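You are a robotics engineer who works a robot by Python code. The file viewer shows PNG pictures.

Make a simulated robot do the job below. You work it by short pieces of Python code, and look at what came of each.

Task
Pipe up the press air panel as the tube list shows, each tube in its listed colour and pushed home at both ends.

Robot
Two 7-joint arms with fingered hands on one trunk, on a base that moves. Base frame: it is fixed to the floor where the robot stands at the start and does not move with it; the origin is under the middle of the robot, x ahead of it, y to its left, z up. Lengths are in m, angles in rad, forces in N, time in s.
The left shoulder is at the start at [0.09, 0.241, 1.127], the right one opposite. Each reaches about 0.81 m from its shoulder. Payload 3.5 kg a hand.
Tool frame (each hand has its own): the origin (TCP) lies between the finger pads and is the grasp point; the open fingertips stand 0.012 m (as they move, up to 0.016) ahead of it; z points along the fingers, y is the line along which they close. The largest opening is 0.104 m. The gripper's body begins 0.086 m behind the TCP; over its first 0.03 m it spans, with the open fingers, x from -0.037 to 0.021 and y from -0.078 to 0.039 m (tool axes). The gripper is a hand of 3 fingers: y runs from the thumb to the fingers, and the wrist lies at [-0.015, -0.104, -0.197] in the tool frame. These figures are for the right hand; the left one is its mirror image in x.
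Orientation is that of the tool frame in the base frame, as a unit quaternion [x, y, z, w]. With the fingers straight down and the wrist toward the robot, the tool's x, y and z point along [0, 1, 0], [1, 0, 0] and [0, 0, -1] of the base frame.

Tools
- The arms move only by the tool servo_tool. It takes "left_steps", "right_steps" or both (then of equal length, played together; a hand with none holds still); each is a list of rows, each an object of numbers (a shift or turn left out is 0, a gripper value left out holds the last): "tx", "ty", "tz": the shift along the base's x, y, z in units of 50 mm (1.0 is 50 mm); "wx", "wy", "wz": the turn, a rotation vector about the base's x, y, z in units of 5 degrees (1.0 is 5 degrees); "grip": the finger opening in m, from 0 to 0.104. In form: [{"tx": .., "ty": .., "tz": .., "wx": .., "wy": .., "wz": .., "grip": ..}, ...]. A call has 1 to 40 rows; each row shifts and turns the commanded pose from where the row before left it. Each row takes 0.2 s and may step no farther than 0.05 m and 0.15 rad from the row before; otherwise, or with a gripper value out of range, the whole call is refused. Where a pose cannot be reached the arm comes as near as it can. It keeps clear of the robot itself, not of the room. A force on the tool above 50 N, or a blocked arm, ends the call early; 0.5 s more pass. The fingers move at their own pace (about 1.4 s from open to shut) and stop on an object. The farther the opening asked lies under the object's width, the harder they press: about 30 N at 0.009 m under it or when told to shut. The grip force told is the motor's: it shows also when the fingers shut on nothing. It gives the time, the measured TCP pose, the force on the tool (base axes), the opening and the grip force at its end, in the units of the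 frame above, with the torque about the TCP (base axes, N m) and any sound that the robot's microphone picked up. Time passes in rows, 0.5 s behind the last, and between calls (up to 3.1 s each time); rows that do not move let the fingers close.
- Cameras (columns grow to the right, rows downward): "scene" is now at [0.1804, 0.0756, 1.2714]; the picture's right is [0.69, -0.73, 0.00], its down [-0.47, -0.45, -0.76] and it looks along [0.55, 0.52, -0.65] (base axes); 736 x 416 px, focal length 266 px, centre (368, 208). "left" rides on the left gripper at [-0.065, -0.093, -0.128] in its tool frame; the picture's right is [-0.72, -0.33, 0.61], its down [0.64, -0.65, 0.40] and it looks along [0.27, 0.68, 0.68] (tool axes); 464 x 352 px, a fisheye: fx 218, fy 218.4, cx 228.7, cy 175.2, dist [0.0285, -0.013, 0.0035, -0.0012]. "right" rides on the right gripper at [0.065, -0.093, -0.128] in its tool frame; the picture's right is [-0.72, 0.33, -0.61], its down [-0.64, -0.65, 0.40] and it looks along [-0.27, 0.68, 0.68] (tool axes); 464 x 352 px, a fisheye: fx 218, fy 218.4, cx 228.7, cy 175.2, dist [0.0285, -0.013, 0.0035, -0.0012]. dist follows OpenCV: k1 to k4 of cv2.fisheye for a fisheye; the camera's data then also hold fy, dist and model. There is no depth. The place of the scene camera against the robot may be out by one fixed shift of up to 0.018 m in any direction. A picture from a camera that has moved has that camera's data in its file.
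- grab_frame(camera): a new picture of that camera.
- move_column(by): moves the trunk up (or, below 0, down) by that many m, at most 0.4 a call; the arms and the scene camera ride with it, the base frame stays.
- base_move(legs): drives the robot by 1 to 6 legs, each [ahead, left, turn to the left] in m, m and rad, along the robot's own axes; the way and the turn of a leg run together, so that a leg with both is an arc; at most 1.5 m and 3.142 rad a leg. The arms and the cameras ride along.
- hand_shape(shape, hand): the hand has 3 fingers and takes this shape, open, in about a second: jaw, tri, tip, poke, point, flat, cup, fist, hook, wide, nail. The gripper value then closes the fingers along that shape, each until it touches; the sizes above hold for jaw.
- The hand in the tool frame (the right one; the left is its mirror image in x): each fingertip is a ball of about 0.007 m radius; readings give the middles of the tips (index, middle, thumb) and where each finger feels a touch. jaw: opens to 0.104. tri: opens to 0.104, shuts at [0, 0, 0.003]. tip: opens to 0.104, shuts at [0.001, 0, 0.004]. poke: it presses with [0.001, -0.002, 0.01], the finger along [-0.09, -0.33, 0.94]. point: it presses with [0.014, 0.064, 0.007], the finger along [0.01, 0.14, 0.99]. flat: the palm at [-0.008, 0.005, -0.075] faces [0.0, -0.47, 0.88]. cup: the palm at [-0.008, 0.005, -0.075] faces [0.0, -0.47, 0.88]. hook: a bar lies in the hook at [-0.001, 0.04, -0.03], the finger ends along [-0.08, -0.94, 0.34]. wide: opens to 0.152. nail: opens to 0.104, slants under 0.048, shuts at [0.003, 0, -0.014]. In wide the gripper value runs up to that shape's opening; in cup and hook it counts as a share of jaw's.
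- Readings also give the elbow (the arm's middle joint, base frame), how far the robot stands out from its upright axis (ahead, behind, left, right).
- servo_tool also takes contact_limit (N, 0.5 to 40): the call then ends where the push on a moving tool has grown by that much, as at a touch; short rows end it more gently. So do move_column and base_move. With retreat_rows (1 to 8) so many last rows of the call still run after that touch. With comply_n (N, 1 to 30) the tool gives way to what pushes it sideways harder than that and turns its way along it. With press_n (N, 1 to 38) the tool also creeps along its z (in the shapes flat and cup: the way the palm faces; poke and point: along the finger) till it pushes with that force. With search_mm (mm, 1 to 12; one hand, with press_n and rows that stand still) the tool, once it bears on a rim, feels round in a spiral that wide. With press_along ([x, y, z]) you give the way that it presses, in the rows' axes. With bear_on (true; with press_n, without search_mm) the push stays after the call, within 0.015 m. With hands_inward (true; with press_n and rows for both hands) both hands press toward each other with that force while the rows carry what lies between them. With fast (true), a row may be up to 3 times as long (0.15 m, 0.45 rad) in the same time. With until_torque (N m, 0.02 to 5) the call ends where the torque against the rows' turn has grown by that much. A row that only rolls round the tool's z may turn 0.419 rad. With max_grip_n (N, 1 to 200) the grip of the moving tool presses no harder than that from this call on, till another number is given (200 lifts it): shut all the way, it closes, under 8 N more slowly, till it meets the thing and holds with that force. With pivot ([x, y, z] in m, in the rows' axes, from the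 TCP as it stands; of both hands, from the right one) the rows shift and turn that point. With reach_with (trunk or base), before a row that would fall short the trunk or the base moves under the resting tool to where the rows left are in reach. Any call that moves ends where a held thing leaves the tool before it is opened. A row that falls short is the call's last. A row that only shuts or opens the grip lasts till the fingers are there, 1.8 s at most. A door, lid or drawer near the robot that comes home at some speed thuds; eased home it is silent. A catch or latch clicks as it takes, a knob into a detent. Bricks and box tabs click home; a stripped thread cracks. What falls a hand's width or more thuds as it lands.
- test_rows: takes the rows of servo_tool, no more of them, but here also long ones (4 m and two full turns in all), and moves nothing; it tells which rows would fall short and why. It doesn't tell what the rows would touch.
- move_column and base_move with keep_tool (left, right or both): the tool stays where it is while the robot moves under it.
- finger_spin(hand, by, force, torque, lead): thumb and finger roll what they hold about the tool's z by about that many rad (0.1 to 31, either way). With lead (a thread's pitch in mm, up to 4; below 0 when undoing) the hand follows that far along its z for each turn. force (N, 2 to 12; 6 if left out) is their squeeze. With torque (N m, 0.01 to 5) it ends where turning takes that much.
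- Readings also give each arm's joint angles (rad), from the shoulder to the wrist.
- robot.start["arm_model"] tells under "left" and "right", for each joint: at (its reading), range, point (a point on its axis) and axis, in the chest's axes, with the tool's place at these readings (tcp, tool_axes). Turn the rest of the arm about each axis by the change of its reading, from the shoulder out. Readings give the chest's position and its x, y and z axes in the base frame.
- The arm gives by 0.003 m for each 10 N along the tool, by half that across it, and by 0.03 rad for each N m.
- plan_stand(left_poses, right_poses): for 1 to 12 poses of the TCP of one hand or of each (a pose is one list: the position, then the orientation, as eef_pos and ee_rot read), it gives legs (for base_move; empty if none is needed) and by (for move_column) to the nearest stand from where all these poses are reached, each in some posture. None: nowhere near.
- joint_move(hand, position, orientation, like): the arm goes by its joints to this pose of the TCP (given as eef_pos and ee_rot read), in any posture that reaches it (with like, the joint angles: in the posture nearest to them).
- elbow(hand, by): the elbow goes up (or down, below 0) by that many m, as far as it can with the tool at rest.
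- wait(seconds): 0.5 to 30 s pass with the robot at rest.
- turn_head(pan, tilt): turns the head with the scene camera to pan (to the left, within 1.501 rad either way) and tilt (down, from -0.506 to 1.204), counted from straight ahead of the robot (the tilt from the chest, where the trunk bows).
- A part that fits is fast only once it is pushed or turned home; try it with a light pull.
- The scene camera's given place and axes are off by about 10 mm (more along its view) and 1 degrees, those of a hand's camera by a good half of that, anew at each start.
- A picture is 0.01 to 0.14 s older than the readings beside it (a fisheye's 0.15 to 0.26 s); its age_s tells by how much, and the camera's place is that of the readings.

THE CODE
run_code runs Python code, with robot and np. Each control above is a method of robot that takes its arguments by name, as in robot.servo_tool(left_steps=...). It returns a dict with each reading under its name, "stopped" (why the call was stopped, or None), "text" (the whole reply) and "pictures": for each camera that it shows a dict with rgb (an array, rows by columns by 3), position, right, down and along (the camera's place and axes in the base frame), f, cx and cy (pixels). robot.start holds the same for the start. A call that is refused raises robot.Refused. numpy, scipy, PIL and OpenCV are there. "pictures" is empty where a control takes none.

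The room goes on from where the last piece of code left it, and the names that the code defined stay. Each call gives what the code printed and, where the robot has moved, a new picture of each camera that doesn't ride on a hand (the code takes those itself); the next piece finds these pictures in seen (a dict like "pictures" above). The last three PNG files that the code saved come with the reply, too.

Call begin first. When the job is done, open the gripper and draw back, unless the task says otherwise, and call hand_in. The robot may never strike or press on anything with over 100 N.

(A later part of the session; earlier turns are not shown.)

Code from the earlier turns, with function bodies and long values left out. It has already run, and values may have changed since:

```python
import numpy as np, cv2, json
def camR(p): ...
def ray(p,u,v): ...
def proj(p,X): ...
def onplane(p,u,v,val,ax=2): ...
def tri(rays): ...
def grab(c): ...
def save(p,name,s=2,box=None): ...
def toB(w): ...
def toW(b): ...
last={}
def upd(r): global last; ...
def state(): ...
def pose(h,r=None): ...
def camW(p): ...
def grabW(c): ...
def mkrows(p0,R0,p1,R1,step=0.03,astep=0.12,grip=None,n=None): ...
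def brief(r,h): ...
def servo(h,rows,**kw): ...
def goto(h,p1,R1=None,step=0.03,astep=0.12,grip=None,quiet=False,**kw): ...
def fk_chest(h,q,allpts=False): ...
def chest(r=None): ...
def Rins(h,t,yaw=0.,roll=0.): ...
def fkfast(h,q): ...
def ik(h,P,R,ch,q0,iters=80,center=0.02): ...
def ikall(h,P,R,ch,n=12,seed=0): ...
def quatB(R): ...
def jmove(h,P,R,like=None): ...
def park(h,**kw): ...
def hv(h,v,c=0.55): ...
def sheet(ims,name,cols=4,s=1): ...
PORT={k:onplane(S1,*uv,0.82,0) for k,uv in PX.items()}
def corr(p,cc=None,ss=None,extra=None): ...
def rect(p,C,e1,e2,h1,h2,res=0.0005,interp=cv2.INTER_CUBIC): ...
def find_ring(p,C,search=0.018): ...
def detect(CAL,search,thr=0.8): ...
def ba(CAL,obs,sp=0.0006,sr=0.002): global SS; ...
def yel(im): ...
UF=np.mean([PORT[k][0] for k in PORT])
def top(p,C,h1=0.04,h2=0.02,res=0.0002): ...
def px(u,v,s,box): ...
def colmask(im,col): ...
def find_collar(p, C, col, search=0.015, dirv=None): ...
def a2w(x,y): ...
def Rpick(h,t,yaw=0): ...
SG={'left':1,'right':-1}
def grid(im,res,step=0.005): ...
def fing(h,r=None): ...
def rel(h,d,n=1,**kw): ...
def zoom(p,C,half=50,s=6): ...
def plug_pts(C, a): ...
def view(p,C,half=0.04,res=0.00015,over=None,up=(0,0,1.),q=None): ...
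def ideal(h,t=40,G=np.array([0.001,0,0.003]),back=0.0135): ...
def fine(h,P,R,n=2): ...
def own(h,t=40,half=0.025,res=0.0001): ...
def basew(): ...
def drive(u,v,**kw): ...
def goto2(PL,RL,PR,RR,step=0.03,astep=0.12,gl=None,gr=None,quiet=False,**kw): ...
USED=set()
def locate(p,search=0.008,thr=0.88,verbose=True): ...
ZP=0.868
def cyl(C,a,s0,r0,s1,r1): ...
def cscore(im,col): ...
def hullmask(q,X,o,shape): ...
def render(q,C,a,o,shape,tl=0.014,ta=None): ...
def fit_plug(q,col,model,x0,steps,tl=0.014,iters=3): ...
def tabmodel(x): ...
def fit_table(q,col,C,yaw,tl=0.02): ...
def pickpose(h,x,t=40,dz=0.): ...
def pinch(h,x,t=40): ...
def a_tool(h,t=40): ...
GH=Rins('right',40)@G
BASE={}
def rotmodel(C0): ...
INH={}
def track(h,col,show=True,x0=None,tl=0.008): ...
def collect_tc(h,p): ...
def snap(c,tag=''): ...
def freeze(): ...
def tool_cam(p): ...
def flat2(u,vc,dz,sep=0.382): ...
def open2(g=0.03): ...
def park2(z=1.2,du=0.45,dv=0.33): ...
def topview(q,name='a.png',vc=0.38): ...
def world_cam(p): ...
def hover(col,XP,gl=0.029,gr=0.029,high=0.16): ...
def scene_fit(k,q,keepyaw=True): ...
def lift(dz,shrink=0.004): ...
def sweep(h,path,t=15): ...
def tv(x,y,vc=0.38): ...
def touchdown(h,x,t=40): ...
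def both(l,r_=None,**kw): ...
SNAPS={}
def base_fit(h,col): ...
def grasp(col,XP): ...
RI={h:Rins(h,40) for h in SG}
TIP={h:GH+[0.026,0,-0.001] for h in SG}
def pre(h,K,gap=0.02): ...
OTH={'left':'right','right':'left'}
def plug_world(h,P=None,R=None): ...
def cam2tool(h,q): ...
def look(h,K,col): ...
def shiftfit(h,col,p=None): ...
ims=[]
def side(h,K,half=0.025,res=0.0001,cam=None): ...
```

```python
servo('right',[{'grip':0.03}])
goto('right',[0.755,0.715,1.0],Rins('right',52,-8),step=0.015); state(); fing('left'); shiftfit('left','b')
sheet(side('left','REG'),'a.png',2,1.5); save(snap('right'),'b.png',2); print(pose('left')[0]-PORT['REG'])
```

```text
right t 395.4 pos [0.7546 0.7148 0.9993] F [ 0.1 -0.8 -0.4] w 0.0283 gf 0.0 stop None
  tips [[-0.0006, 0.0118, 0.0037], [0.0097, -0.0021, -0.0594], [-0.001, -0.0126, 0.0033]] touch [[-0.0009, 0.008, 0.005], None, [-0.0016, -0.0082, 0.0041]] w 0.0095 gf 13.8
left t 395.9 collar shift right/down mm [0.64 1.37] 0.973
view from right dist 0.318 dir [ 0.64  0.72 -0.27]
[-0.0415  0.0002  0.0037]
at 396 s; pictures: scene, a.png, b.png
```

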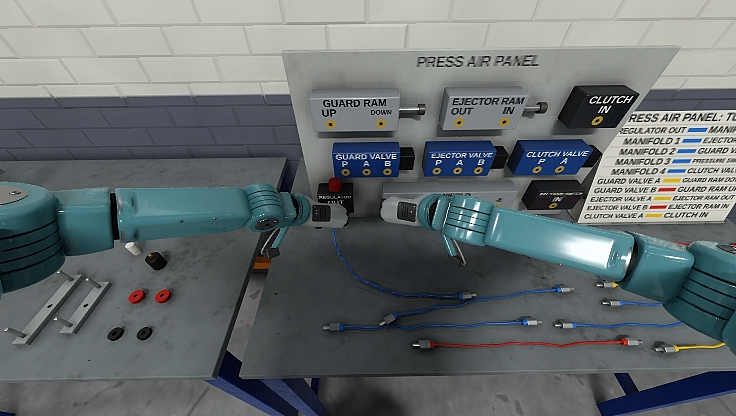

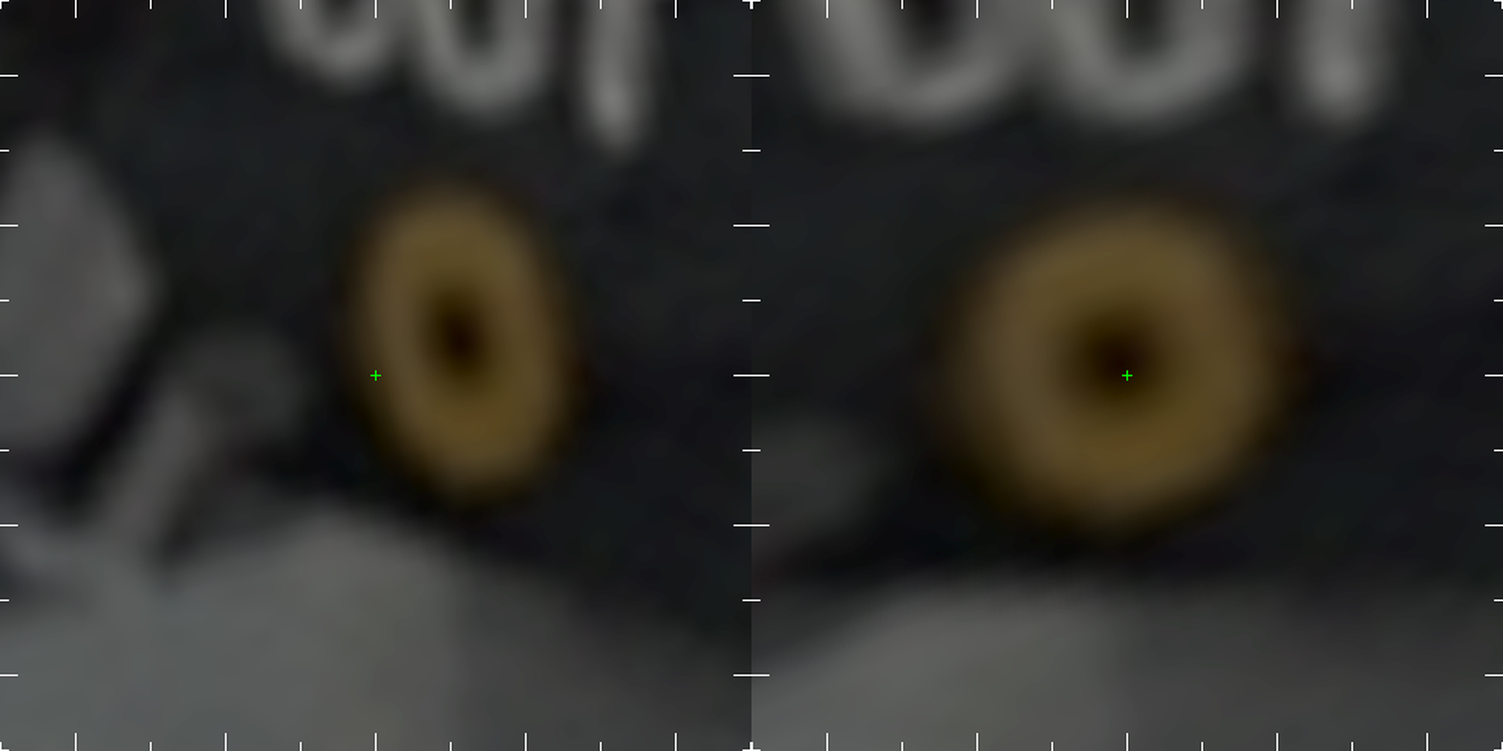

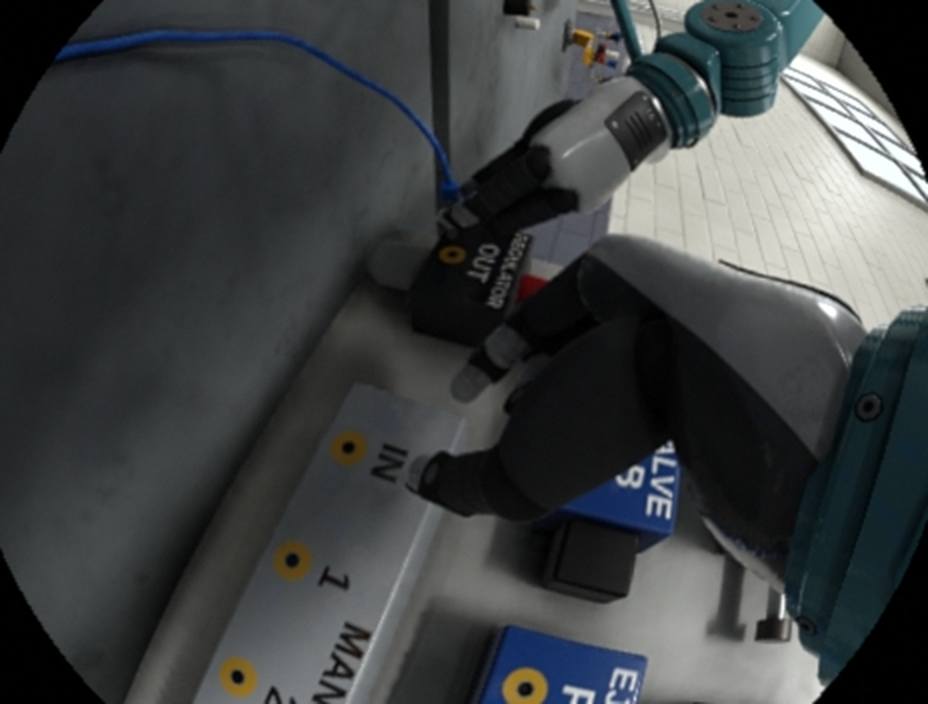

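```python
def depth(h,K): return pose(h)[0][0]+TIP[h][0]-UF
r=rel('left',[0.026,0,0],13,contact_limit=2.5); print('depth',depth('left','REG'),r['text'][-300:]); fing('left')
sheet(side('left','REG'),'a.png',2,1.5)
```

```text
left t 398.7 pos [0.7882 0.8712 0.9475] F [0.7 0.6 0.2] w 0.0099 gf 17.8 stop stopped in row 12 (left hand): the force on the tool changed by as much as was asked; the commanded pose now lies on the row's line, as far along as the tool got
depth 0.008310224625250884 0.8116, 1.3228]
chest axes: [[0.9361, 0.3478, -0.0534], [-0.3483, 0.9374, -0.0001], [0.0501, 0.0187, 0.9986]]
head pan, tilt: [0.0, 0.799]
stopped in row 12 (left hand): the force on the tool changed by as much as was asked; the commanded pose now lies on the row's line, as far along as the tool got
  tips [[-0.003, 0.0114, 0.0044], [0.0097, -0.0021, -0.0594], [-0.001, -0.0121, 0.0025]] touch [[-0.0025, 0.0085, 0.0049], None, [-0.0022, -0.0083, 0.0031]] w 0.0099 gf 17.8
view from right dist 0.318 dir [ 0.64  0.72 -0.27]
at 399 s; pictures: scene, a.png
```

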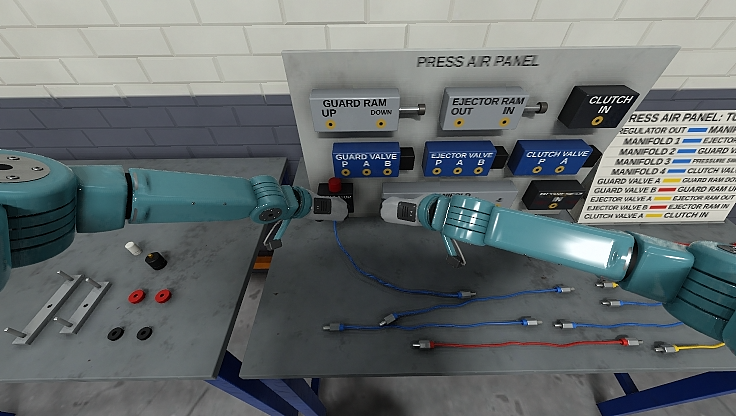

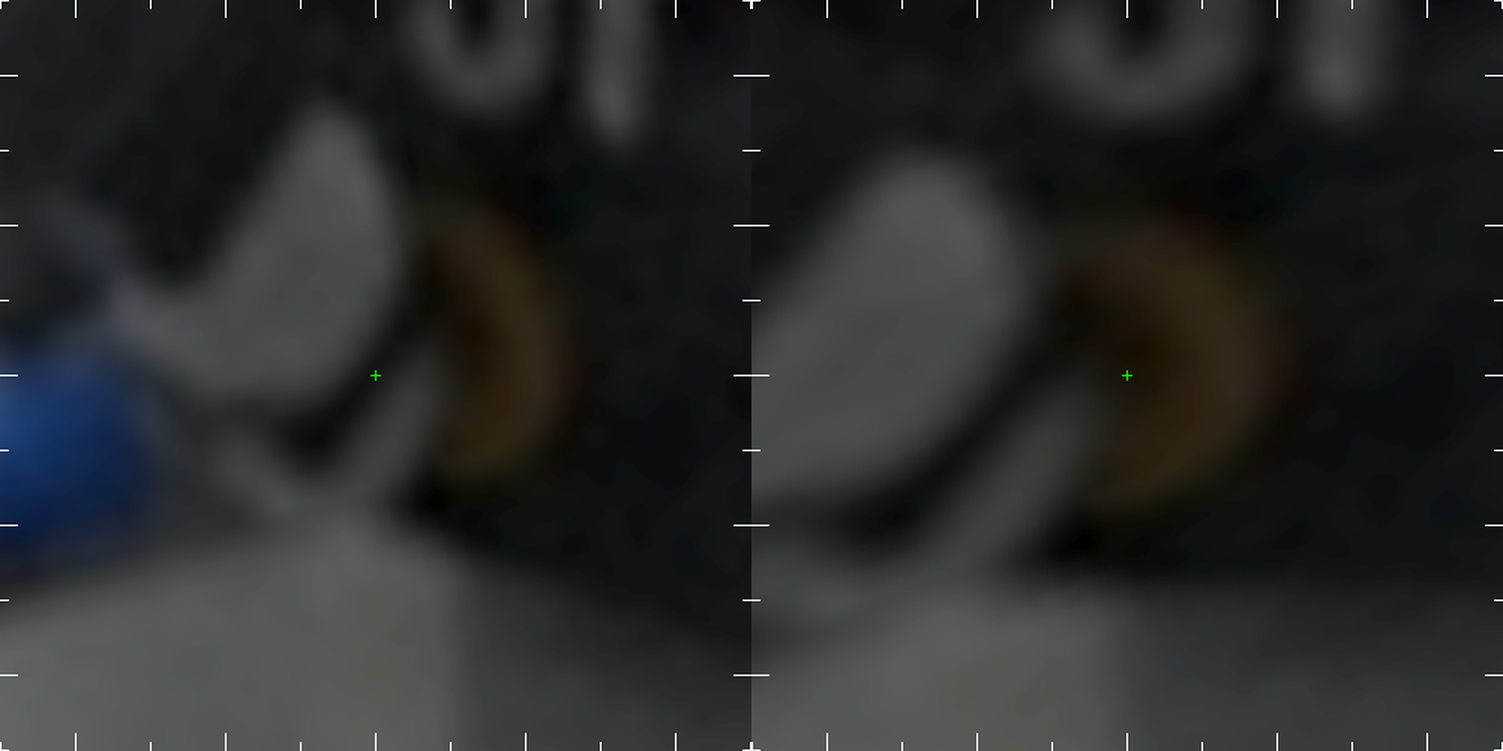

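```python
def extra(r):
    return {k:v for k,v in r.items() if k not in robot.start and k not in('left_touch','right_touch') and 'joints allow' not in k}
def step(h,K,d,n=3):
    dp=toB(d)/0.05; r=servo(h,[{'tx':float(dp[0]),'ty':float(dp[1]),'tz':float(dp[2])}]+[{}]*n)
    P=pose(h)[0]; F=toW(r[h+'_ft_force']); tips=np.array(r[h+'_fingertips'])[[0,2]]
    print('depth %.1f'%(depth(h,K)*1000),'lat',((P+TIP[h]-PORT[K])[1:]*1000).round(1),'F',F.round(1),'gf',r[h+'_grip_force'],'tips',(tips*1000).round(1).tolist(),r['stopped'] or '',extra(r)); return r,F
for i in range(6):
    r,F=step('left','REG',[0.0015,0,0]); shiftfit('left','b')
    if F[0]<-14: break
print(r['text'][-400:])
sheet(side('left','REG')+[view(snap('left'),GH+[-0.004,0,0],0.025,0.0001,q=tool_cam(snap('left')))[0]],'a.png',3,1.2)
```

```text
depth 8.8 lat [-0.7 -0.6] F [-2.3 -1.7  0.5] gf 30.0 tips [[-1.7, 10.7, 4.0], [-2.2, -12.1, 1.7]]  {'left_mean force': [-1.65, -0.47, 0.3], 'right_mean force': [0.05, -0.29, 0.11]}
left t 400.5 collar shift right/down mm [1.64 2.68] 0.973
depth 9.2 lat [-0.5 -0.9] F [-5.7 -1.6  1.1] gf 30.4 tips [[-1.7, 10.7, 4.0], [-2.2, -12.1, 1.7]]  {'left_mean force': [-3.5, -2.99, 0.85], 'right_mean force': [-0.27, -0.3, 0.02]}
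left t 401.4 collar shift right/down mm [2.02 3.13] 0.97
depth 7.3 lat [-1.3 -0.3] F [-7.6 -2.5  1.3] gf 30.0 tips [[-1.7, 10.7, 4.0], [-2.2, -12.1, 1.7]]  {'left_mean force': [-5.37, -3.89, 1.31], 'right_mean force': [0.04, -0.09, 0.17]}
left t 402.3 collar shift right/down mm [2.34 3.25] 0.972
depth 10.0 lat [-2.  -0.6] F [-7.  -0.9  2.4] gf 30.2 tips [[-1.7, 10.7, 4.0], [-2.2, -12.1, 1.7]]  {'left_mean force': [-6.02, -3.88, 2.21], 'right_mean force': [0.08, -0.11, -0.25]}
left t 403.2 collar shift right/down mm [2.13 3.03] 0.974
depth 11.6 lat [-0.9  0.3] F [-7.6 -2.   2.2] gf 29.6 tips [[-1.7, 10.7, 4.0], [-2.2, -12.1, 1.7]]  {'left_mean force': [-7.74, -4.41, 2.65], 'right_mean force': [0.11, -0.06, -0.09]}
left t 404.1 collar shift right/down mm [2.38 2.95] 0.971
depth 11.9 lat [-1.   0.3] F [-9.8 -1.   2. ] gf 29.9 tips [[-1.7, 10.7, 4.0], [-2.2, -12.1, 1.7]]  {'left_mean force': [-8.91, -4.36, 2.56], 'right_mean force': [-0.16, 0.28, -0.35]}
left t 405.0 collar shift right/down mm [2.36 2.92] 0.972
1, -0.206]
right_elbow: [0.2811, 0.53, 1.1742]
left joints allow a turn about the tool's z of: [0.0, 0.0]
trunk travel left (down, up): [-0.416, 0.338]
robot x, y, heading: [-0.1032, 0.806, 0.359]
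stands out: [0.614, 0.24, 0.417, 0.456]
chest position: [-0.0817, 0.8098, 1.3212]
chest axes: [[0.9361, 0.3477, -0.0523], [-0.3482, 0.9374, 0.0002], [0.0491, 0.0181, 0.9986]]
head pan, tilt: [0.0, 0.799]
view from right dist 0.319 dir [ 0.65  0.71 -0.27]
at 405 s; pictures: scene, a.png
```

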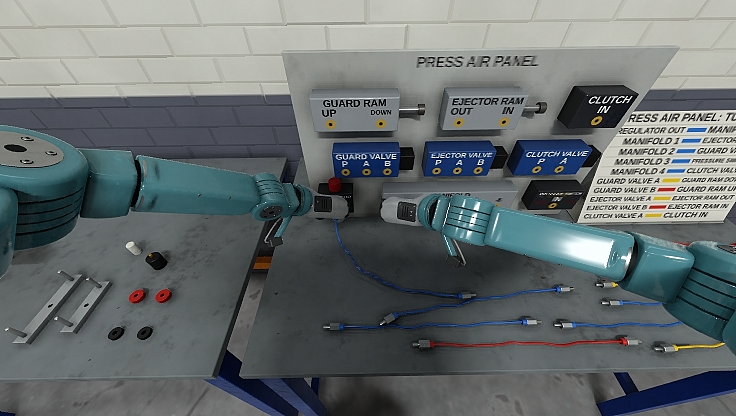

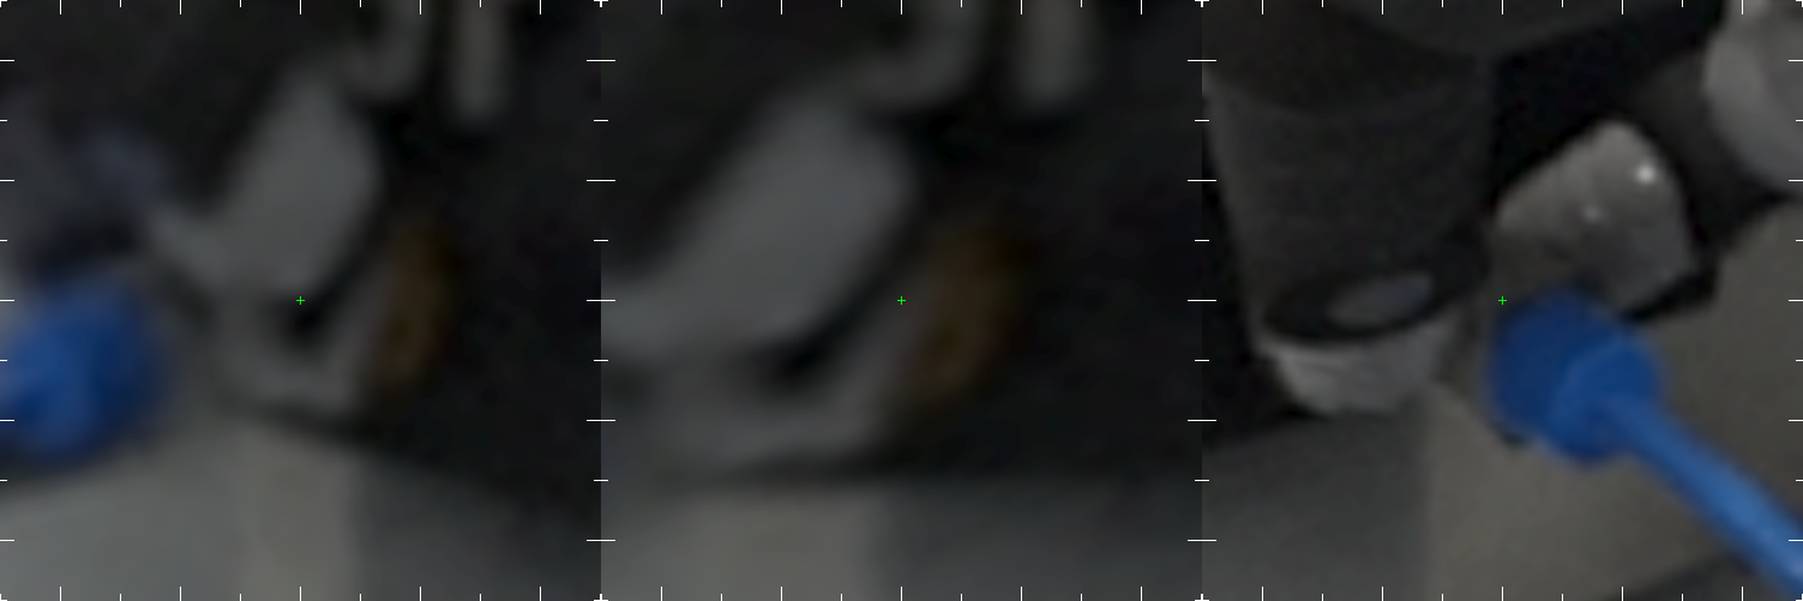

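```python
print(last['left_joint angles'],last['left_elbow'])
for i in range(8):
    r,F=step('left','REG',[0.0015,0,0]); shiftfit('left','b')
    if F[0]<-19 or 'sound' in r['text'] or 'click' in r['text']: break
print(r['text'])
sheet(side('left','REG')+[view(snap('left'),GH+[-0.004,0,0],0.025,0.0001,q=tool_cam(snap('left')))[0]],'a.png',3,1.2)
```

```text
[1.534, 0.41, -2.204, 1.29, 1.295, 0.002, -0.548] [0.0857, 1.2359, 1.2782]
depth 13.0 lat [-0.3  0.8] F [-11.3  -0.3   4. ] gf 29.7 tips [[-1.7, 10.7, 4.0], [-2.2, -12.1, 1.7]]  {'left_mean force': [-9.92, -4.41, 2.97], 'right_mean force': [0.19, -0.13, -0.28]}
left t 405.9 collar shift right/down mm [2.41 2.79] 0.967
depth 12.8 lat [0.  0.1] F [-14.7  -0.4   5.2] gf 29.7 tips [[-1.7, 10.7, 4.0], [-2.2, -12.1, 1.7]]  {'left_mean force': [-13.89, -5.03, 4.86], 'right_mean force': [0.07, 0.11, 0.1]}
left t 406.8 collar shift right/down mm [2.46 3.04] 0.969
depth 15.4 lat [-1.4  0.5] F [-15.   -0.7   3.7] gf 30.3 tips [[-1.0, 11.1, 2.2], [-2.2, -12.1, 1.7]]  {'left_mean force': [-13.58, -5.03, 3.65], 'right_mean force': [0.23, 0.31, -0.15]}
left t 407.7 collar shift right/down mm [2.46 2.97] 0.972
depth 17.9 lat [-0.6 -0.2] F [-10.2   0.1   4.3] gf 29.3 tips [[-1.0, 11.1, 2.2], [-1.5, -12.3, 1.8]]  {'left_mean force': [-11.8, -4.27, 4.42], 'right_mean force': [0.15, -0.17, 0.07], 'heard': 'snap'}
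left t 408.6 collar shift right/down mm [2.21 2.93] 0.971
depth 18.2 lat [-0.6 -0.3] F [-12.7   0.1   5.4] gf 30.1 tips [[-1.0, 11.1, 2.2], [-1.5, -12.3, 1.8]]  {'left_mean force': [-11.37, -4.9, 4.93], 'right_mean force': [0.02, 0.02, 0.16]}
left t 409.5 collar shift right/down mm [2.36 2.95] 0.972
depth 19.3 lat [-0.8  0.7] F [-15.1   0.7   4.7] gf 29.6 tips [[-0.7, 9.6, 3.3], [-1.5, -12.3, 1.8]]  {'left_mean force': [-14.49, -4.51, 5.25], 'right_mean force': [-0.09, 0.2, 0.03]}
left t 410.4 collar shift right/down mm [2.44 2.93] 0.972
depth 19.6 lat [-0.6  0.9] F [-17.7   1.1   5. ] gf 29.7 tips [[-1.4, 11.0, 3.0], [-2.1, -11.9, 2.6]]  {'left_mean force': [-16.58, -5.32, 5.26], 'right_mean force': [-0.09, 0.23, -0.09]}
left t 411.3 collar shift right/down mm [2.89 3.35] 0.97
depth 19.8 lat [-0.7  1. ] F [-18.7   1.1   5.6] gf 30.4 tips [[-2.5, 10.3, 3.2], [-2.5, -12.1, 2.7]]  {'left_mean force': [-18.03, -5.4, 5.84], 'right_mean force': [0.26, 0.0, -0.17]}
left t 412.2 collar shift right/down mm [2.89 3.35] 0.971
time: 412.2
left_eef_pos: [0.4413, 1.0961, 0.9492]
left_ee_rot: [0.927, 0.166, 0.331, -0.059]
left_ft_force: [-17.9, -5.6, 5.6]
left_mean force: [-18.03, -5.4, 5.84]
left_moment: [0.0, 0.14, -0.02]
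left_gripper_width: 0.0093
left_grip_force: 30.4
left_shape: tip
left_fingertips: [[-0.0025, 0.0103, 0.0032], [0.0097, -0.0021, -0.0594], [-0.0025, -0.0121, 0.0027]]
left_touch: [[-0.0014, 0.007, 0.0035], -, [-0.0026, -0.0079, 0.0041]]
left_joint angles: [1.6, 0.323, -2.372, 1.225, 1.232, 0.113, -0.339]
left_elbow: [0.098, 1.2173, 1.2928]
right_eef_pos: [0.4521, 0.9358, 1.0019]
right_ee_rot: [-0.099, 0.892, 0.05, 0.438]
right_ft_force: [-0.3, 0.0, -0.4]
right_mean force: [0.26, 0.0, -0.17]
right_moment: [0.04, -0.01, 0.03]
right_gripper_width: 0.0283
right_grip_force: 0.1
right_shape: tip
right_fingertips: [[0.0003, 0.0221, 0.0047], [-0.0087, -0.0032, -0.0481], [0.0007, -0.0229, 0.0033]]
right_joint angles: [1.014, 0.602, -1.396, 1.723, 0.276, -0.607, -0.206]
right_elbow: [0.2785, 0.5302, 1.1755]
left joints allow a turn about the tool's z of: [0.0, 0.0]
trunk travel left (down, up): [-0.416, 0.338]
robot x, y, heading: [-0.1032, 0.806, 0.359]
stands out: [0.621, 0.24, 0.394, 0.455]
chest position: [-0.0844, 0.8112, 1.3235]
chest axes: [[0.9362, 0.3478, -0.0502], [-0.3482, 0.9374, 0.0], [0.0471, 0.0175, 0.9987]]
head pan, tilt: [0.0, 0.799]
view from right dist 0.321 dir [ 0.65  0.71 -0.27]
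at 412 s; pictures: scene, a.png
```

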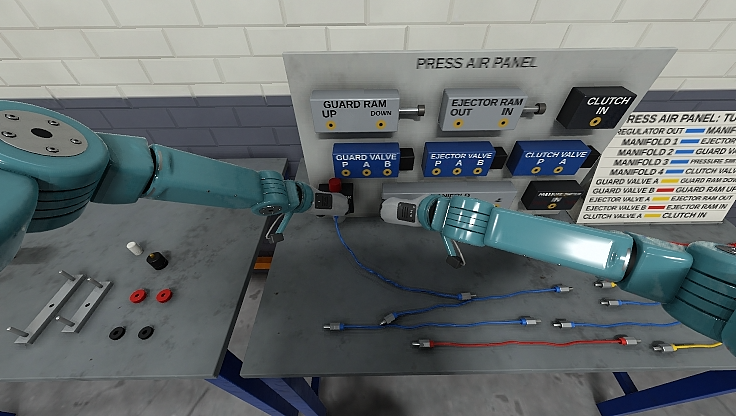

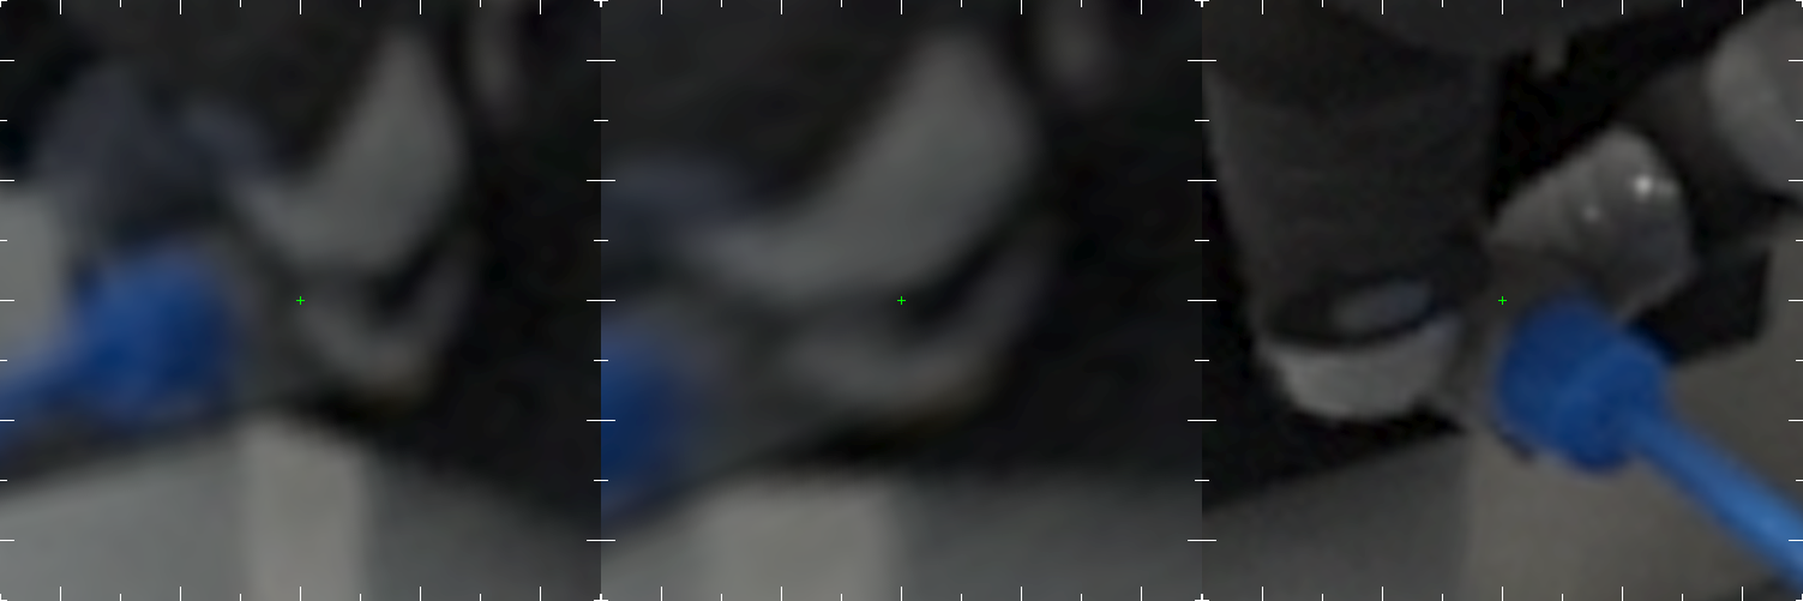

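```python
def mforce(r,h): return toW(r.get(h+'_mean force',r[h+'_ft_force']))
def step(h,K,d,n=2,quiet=False):
    dp=toB(d)/0.05; r=servo(h,[{'tx':float(dp[0]),'ty':float(dp[1]),'tz':float(dp[2])}]+[{}]*n)
    P=pose(h)[0]; F=mforce(r,h)
    if not quiet: print('  depth %.1f'%(depth(h,K)*1000),'lat',((P+TIP[h]-PORT[K])[1:]*1000).round(1),'F',F.round(1),'gf',r[h+'_grip_force'],r['stopped'] or '',r.get('heard',''))
    return r,F
for i in range(12):
    r,F=step('left','REG',[-0.003 if F[0]<-6 else -0.0015,0,0])
    if F[0]>3: break
fing('left')
```

```text
depth 19.6 lat [-0.7  1.1] F [-13.4   0.3   4.6] gf 29.6  
  depth 19.2 lat [-0.6  1.1] F [-9.  -0.6  3.6] gf 30.1  
  depth 19.0 lat [-2.   0.5] F [-3.3 -0.1  2.3] gf 30.4  
  depth 18.6 lat [-1.9  0.2] F [-0.2 -0.8  2.5] gf 30.3  
  depth 16.2 lat [-0.2  1.7] F [ 2.7 -0.7  3.3] gf 30.3  
  depth 15.9 lat [0.  1.5] F [ 5.7 -1.9  2. ] gf 30.1  
  tips [[-0.0006, 0.0112, 0.0041], [0.0097, -0.0021, -0.0594], [-0.0014, -0.0125, 0.0027]] touch [[-0.0015, 0.0074, 0.0042], None, [-0.0025, -0.007, 0.0043]] w 0.0091 gf 30.1
at 416 s; pictures: scene
```

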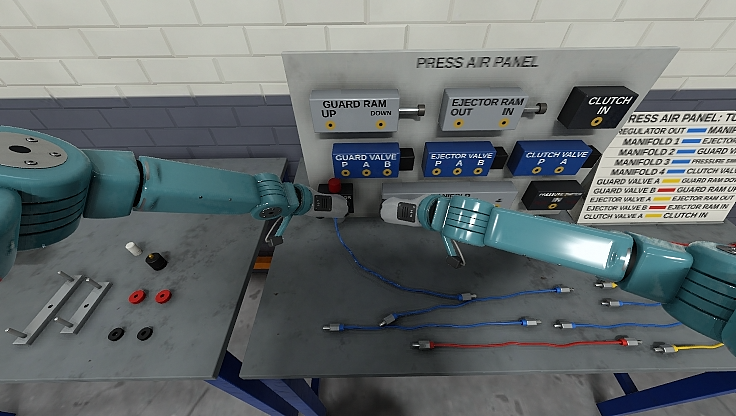

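```python
def release(h):
    servo(h,[{'grip':0.028},{},{}]); rel(h,[-0.012,0,0.022],3); rel(h,[-0.04,0,0.05],3)
step('left','REG',[0.003,0,0]); release('left'); USED.add('REG'); state()
ims=side('left','REG',0.035,0.00014)[:1]+side('left','REG',0.035,0.00014,cam='left')[:1]
sheet(ims,'b.png',2,1.5)
r=upd(robot.elbow(hand='left',by=-0.1)); print(r['left_joint angles'])
goto('right',[0.70,0.66,1.08],RI['right'],quiet=True); park2(); print(last['left_joint angles'],last['right_joint angles'])
drive(0.15,0.62); state(); pS=snap('scene'); qS,_=locate(pS); topview(qS)
```

```text
depth 16.3 lat [-0.2  1.5] F [ 0.4 -1.4  4. ] gf 30.0  
left t 419.7 pos [0.7855 0.8698 0.9698] F [ 0.  -0.4  0.3] w 0.0309 gf 0.0 stop None
left t 420.8 pos [0.7445 0.871  1.0183] F [ 0.   0.1 -0.3] w 0.0309 gf 0.1 stop None
view from right dist 0.319 dir [ 0.65  0.72 -0.27]
view from left dist 0.255 dir [ 0.76 -0.36 -0.53]
[0.991, 0.639, -1.159, 1.698, 0.991, -0.728, -0.831]
[1.068, 1.363, -0.73, 2.269, 1.173, -1.23, -0.068] [1.567, 1.393, -1.281, 2.258, 1.194, -1.129, -0.024]
base [ 0.1553  0.6165 -0.0036] None
locate scene 19 extra mm/mrad [ 0.1 -0.   0.1 -0.1  0.3 -0.2] mean off [0.  0.2 0.1] rms 0.04
at 429 s; pictures: scene, b.png, a.png
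```

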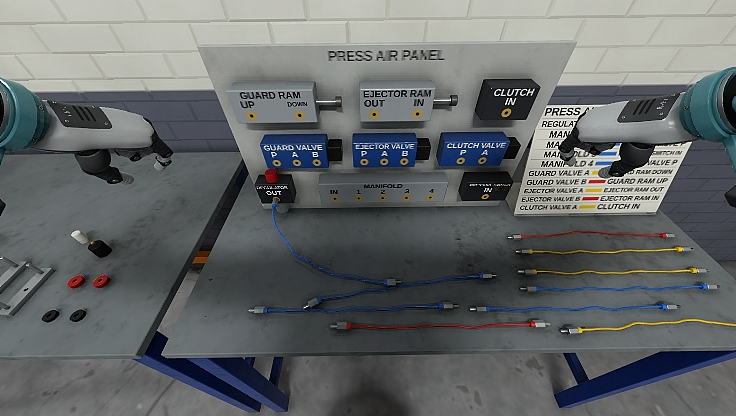

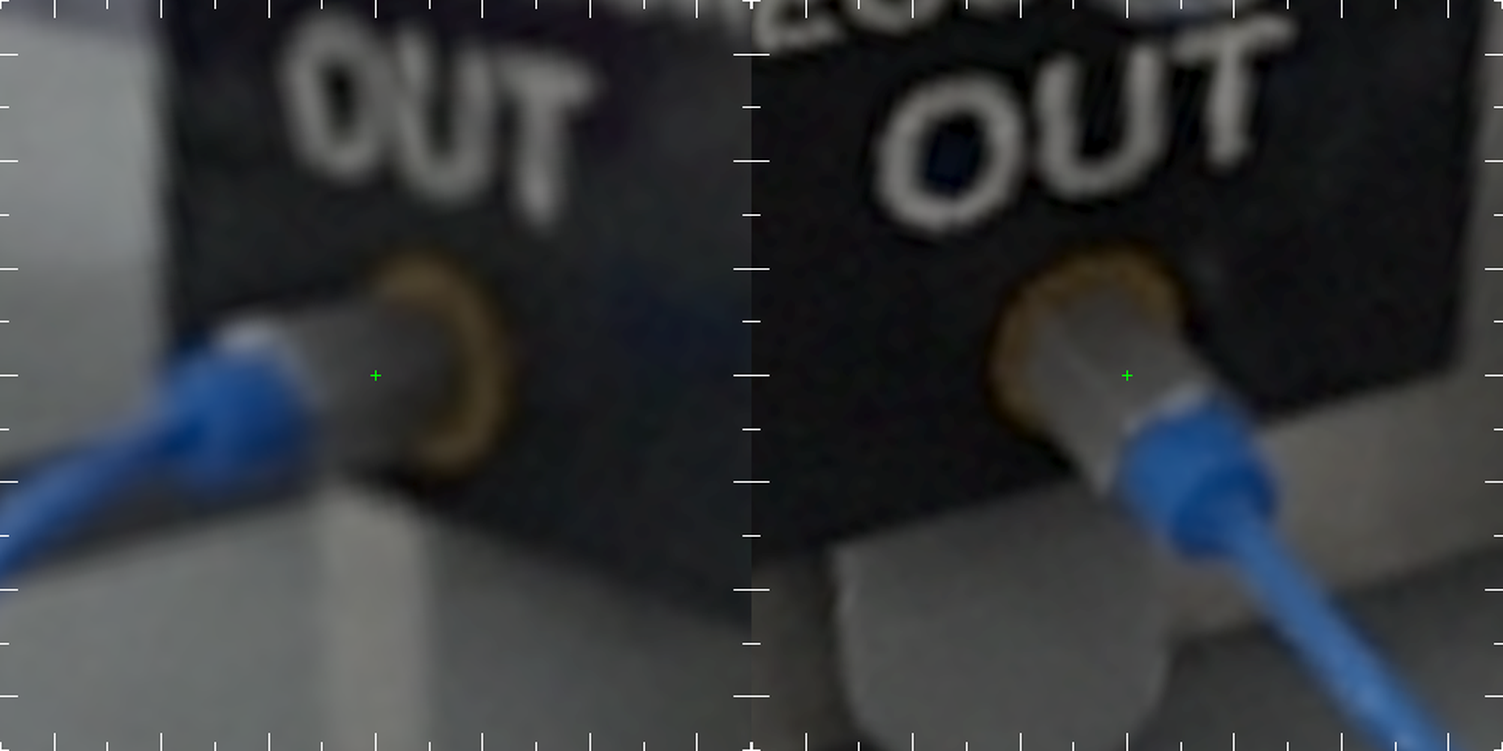

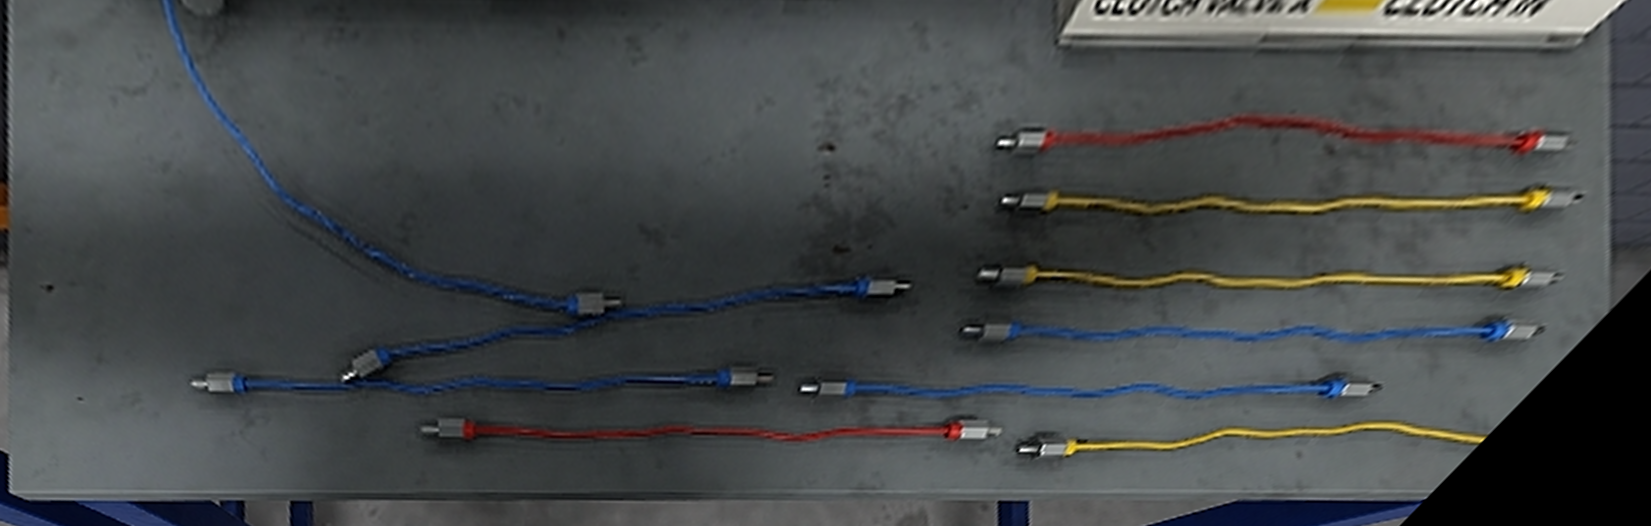

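```python
sweep('right',[(0.590,0.66),(0.603,0.635),(0.615,0.62)])
state(); pS=snap('scene'); qS,_=locate(pS); topview(qS)
```

```text
right t 435.6 pos [0.614  0.6601 0.8725] F [ 0.5 -1.   0. ] w 0.0285 gf 0.0 stop stopped in row 8 (right hand): the force on the tool changed by as much as was asked; the commanded pose now lies on the row's line, as far along as the tool got
  tips [[0.0008, 0.0219, 0.0042], [-0.0087, -0.0032, -0.0481], [0.0007, -0.0229, 0.0033]] touch None w 0.0285 gf 0.0
right t 437.4 pos [0.6269 0.6348 0.8755] F [ 1.5 -0.6  0.4] w 0.0288 gf 0.0 stop None
right t 438.4 pos [0.6388 0.6207 0.875 ] F [-0.   0.4  0.1] w 0.0288 gf 0.0 stop None
right t 439.0 pos [0.6319 0.621  0.8759] F [-0.7  0.2 -1. ] w 0.0288 gf 0.0 stop None
right t 440.0 pos [0.6322 0.6196 0.9558] F [-0.8 -0.   0.6] w 0.0288 gf 0.1 stop None
locate scene 19 extra mm/mrad [ 0.2 -0.   0.  -0.1  0.2 -0.2] mean off [ 0.   0.2 -0. ] rms 0.04
at 444 s; pictures: scene, a.png
```

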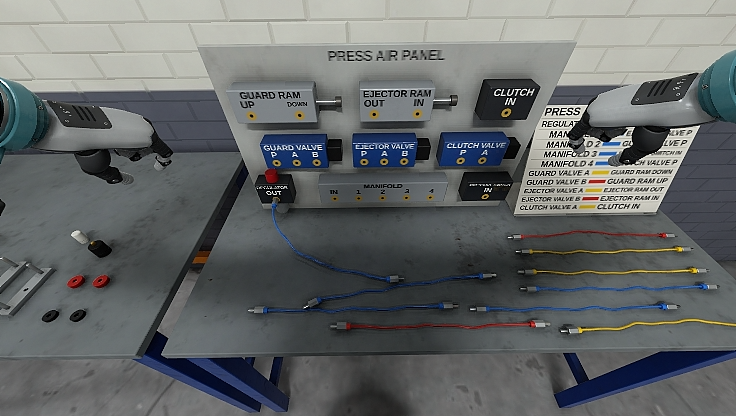

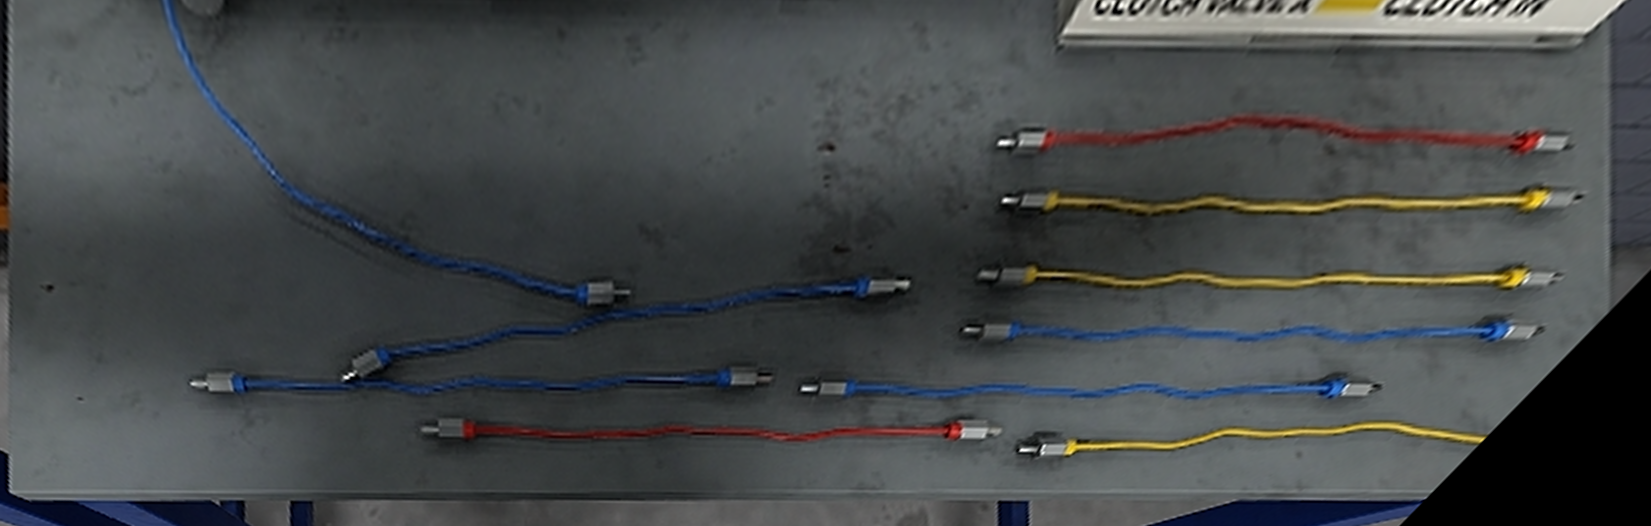

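```python
def sweep(h,path,t=15,backoff=-0.006):
    R=Rpick(h,t); off=np.array([0.022,0,0])
    goto(h,np.r_[path[0],0.98]+off,R,grip=0.029,quiet=True); goto(h,np.r_[path[0],0.885]+off,R,quiet=True)
    r=rel(h,[0,0,-0.016],8,contact_limit=2.0)
    servo(h,[{'tz':0.001/0.05}])
    for a,b in zip(path[:-1],path[1:]): rel(h,np.r_[np.array(b)-np.array(a),0],int(np.linalg.norm(np.array(b)-np.array(a))/0.006)+1)
    rel(h,[backoff,0,0]); rel(h,[0,0,0.08],3); park(h,quiet=True)
sweep('right',[(0.596,0.635),(0.586,0.59),(0.577,0.562)],backoff=0.005)
drive(0.13,0.72)
state(); pS=snap('scene'); qS,_=locate(pS); topview(qS)
im,X=rect(qS,[0.6,0.58,ZP],[0,-1,0],[-1,0,0],0.08,0.05,0.0002); save(grid(im,0.0002),'b.png',1.5)
```

```text
right t 450.8 pos [0.6179 0.6332 0.873 ] F [-0.8  0.3  1.2] w 0.0288 gf 0.1 stop stopped in row 8 (right hand): the force on the tool changed by as much as was asked; the commanded pose now lies on the row's line, as far along as the tool got
right t 453.3 pos [0.6091 0.5888 0.8725] F [-0.2  0.1  0.8] w 0.028 gf 0.0 stop None
right t 454.6 pos [0.6001 0.5609 0.8737] F [-0.3 -0.2  0.3] w 0.028 gf 0.1 stop None
right t 455.1 pos [0.6049 0.5611 0.8741] F [-0.7  1.1 -0.2] w 0.0274 gf 0.1 stop None
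right t 456.2 pos [0.605  0.5619 0.9525] F [-0.1  0.3  0.2] w 0.0272 gf 0.1 stop None
base [0.1283 0.7195 0.0004] None
locate scene 19 extra mm/mrad [ 0.2  0.   0.  -0.2  0.4 -0. ] mean off [0.  0.  0.1] rms 0.04
at 461 s; pictures: scene, a.png, b.png
```

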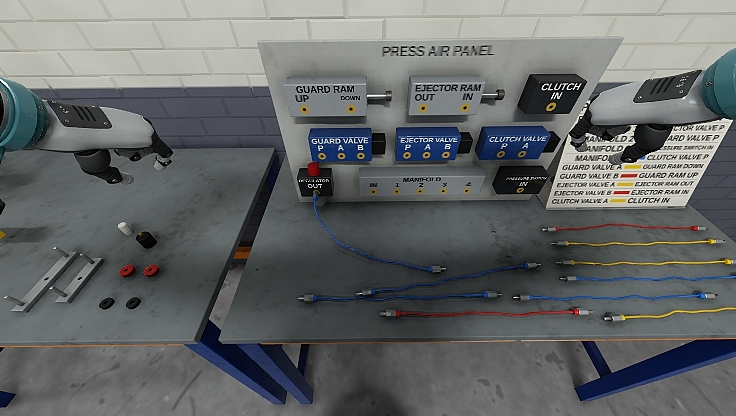

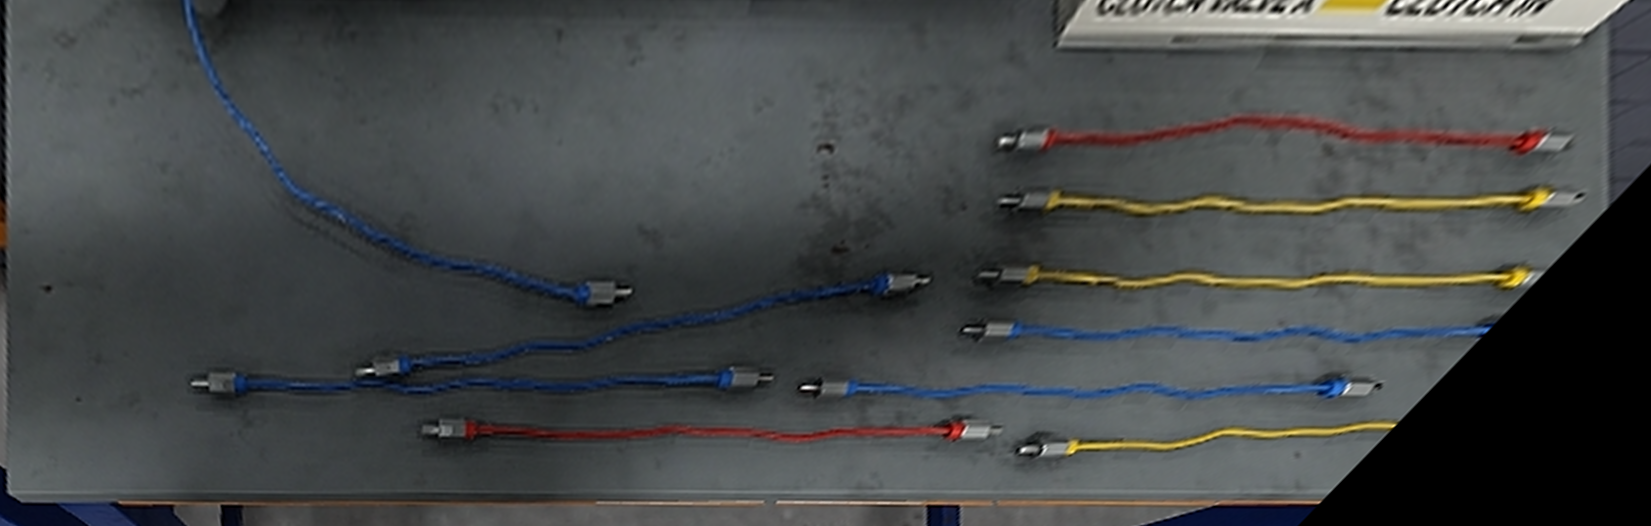

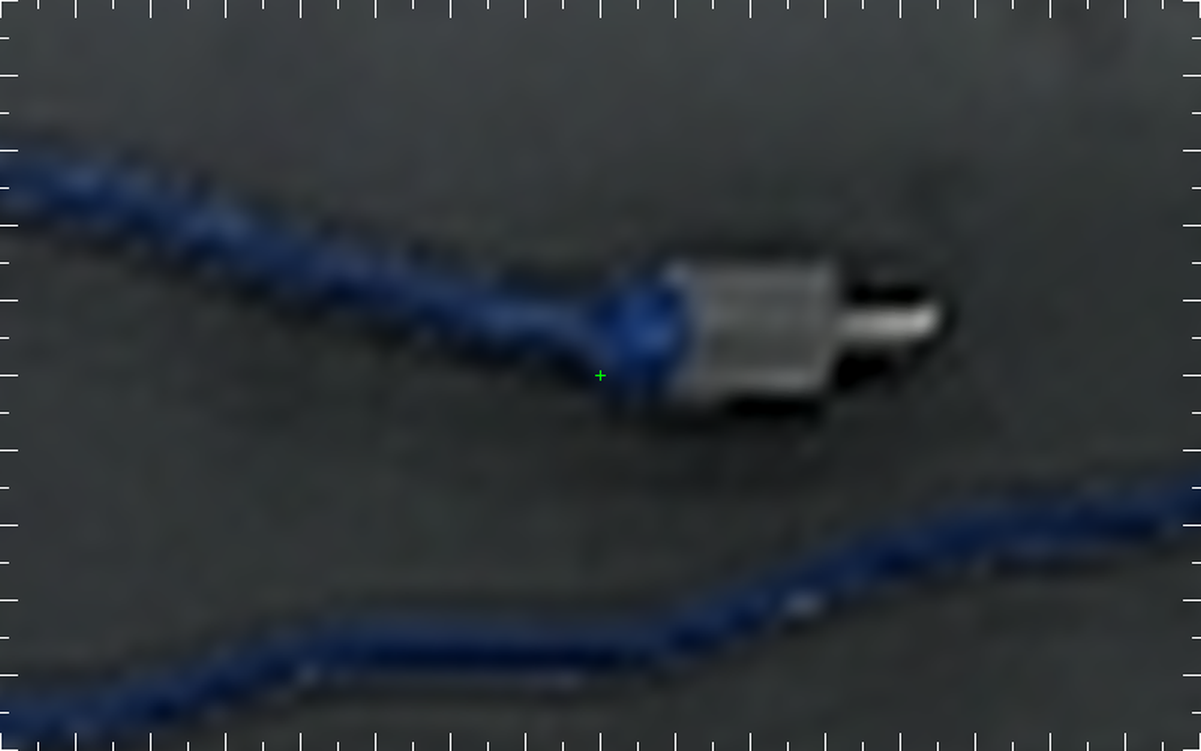

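```python
def hover1(h,col,x,g=0.027,high=0.14):
    goto(h,*pickpose(h,x,dz=high),grip=g,quiet=True); goto(h,*pickpose(h,x,dz=0.035),quiet=True); state()
    p=snap(h); q=world_cam(p); y,sc=fit_table(q,col,x,x[2],0.008); d=y[:2]-x[:2]; print(h,'hand-cam shift',(d*1000).round(1),round(np.degrees(y[2]),1),round(sc,3),last[h+'_joint angles'])
    if sc>0.9 and np.abs(d).max()<0.004: x[:2]+=0.5*d
    C,a=tabmodel(x); return [view(p,C+0.015*a,0.03,0.0001,over=plug_pts(C,a),q=q)[0],view(p,C+0.015*a,0.03,0.0001,q=q)[0]]
x,sc=fit_table(qS,'b',[0.606,0.574],-np.pi/2,0.008); print(x,sc); x[2]=np.radians(-88)
sheet(hover1('right','b',x),'a.png',2,1.3)
```

```text
[ 0.605   0.5748 -1.6005] 0.9578757286071777
right hand-cam shift [0. 0.] -96.7 0.989 [1.072, 0.293, -1.7, 1.538, 0.23, -1.737, 1.129]
at 465 s; pictures: scene, a.png
```

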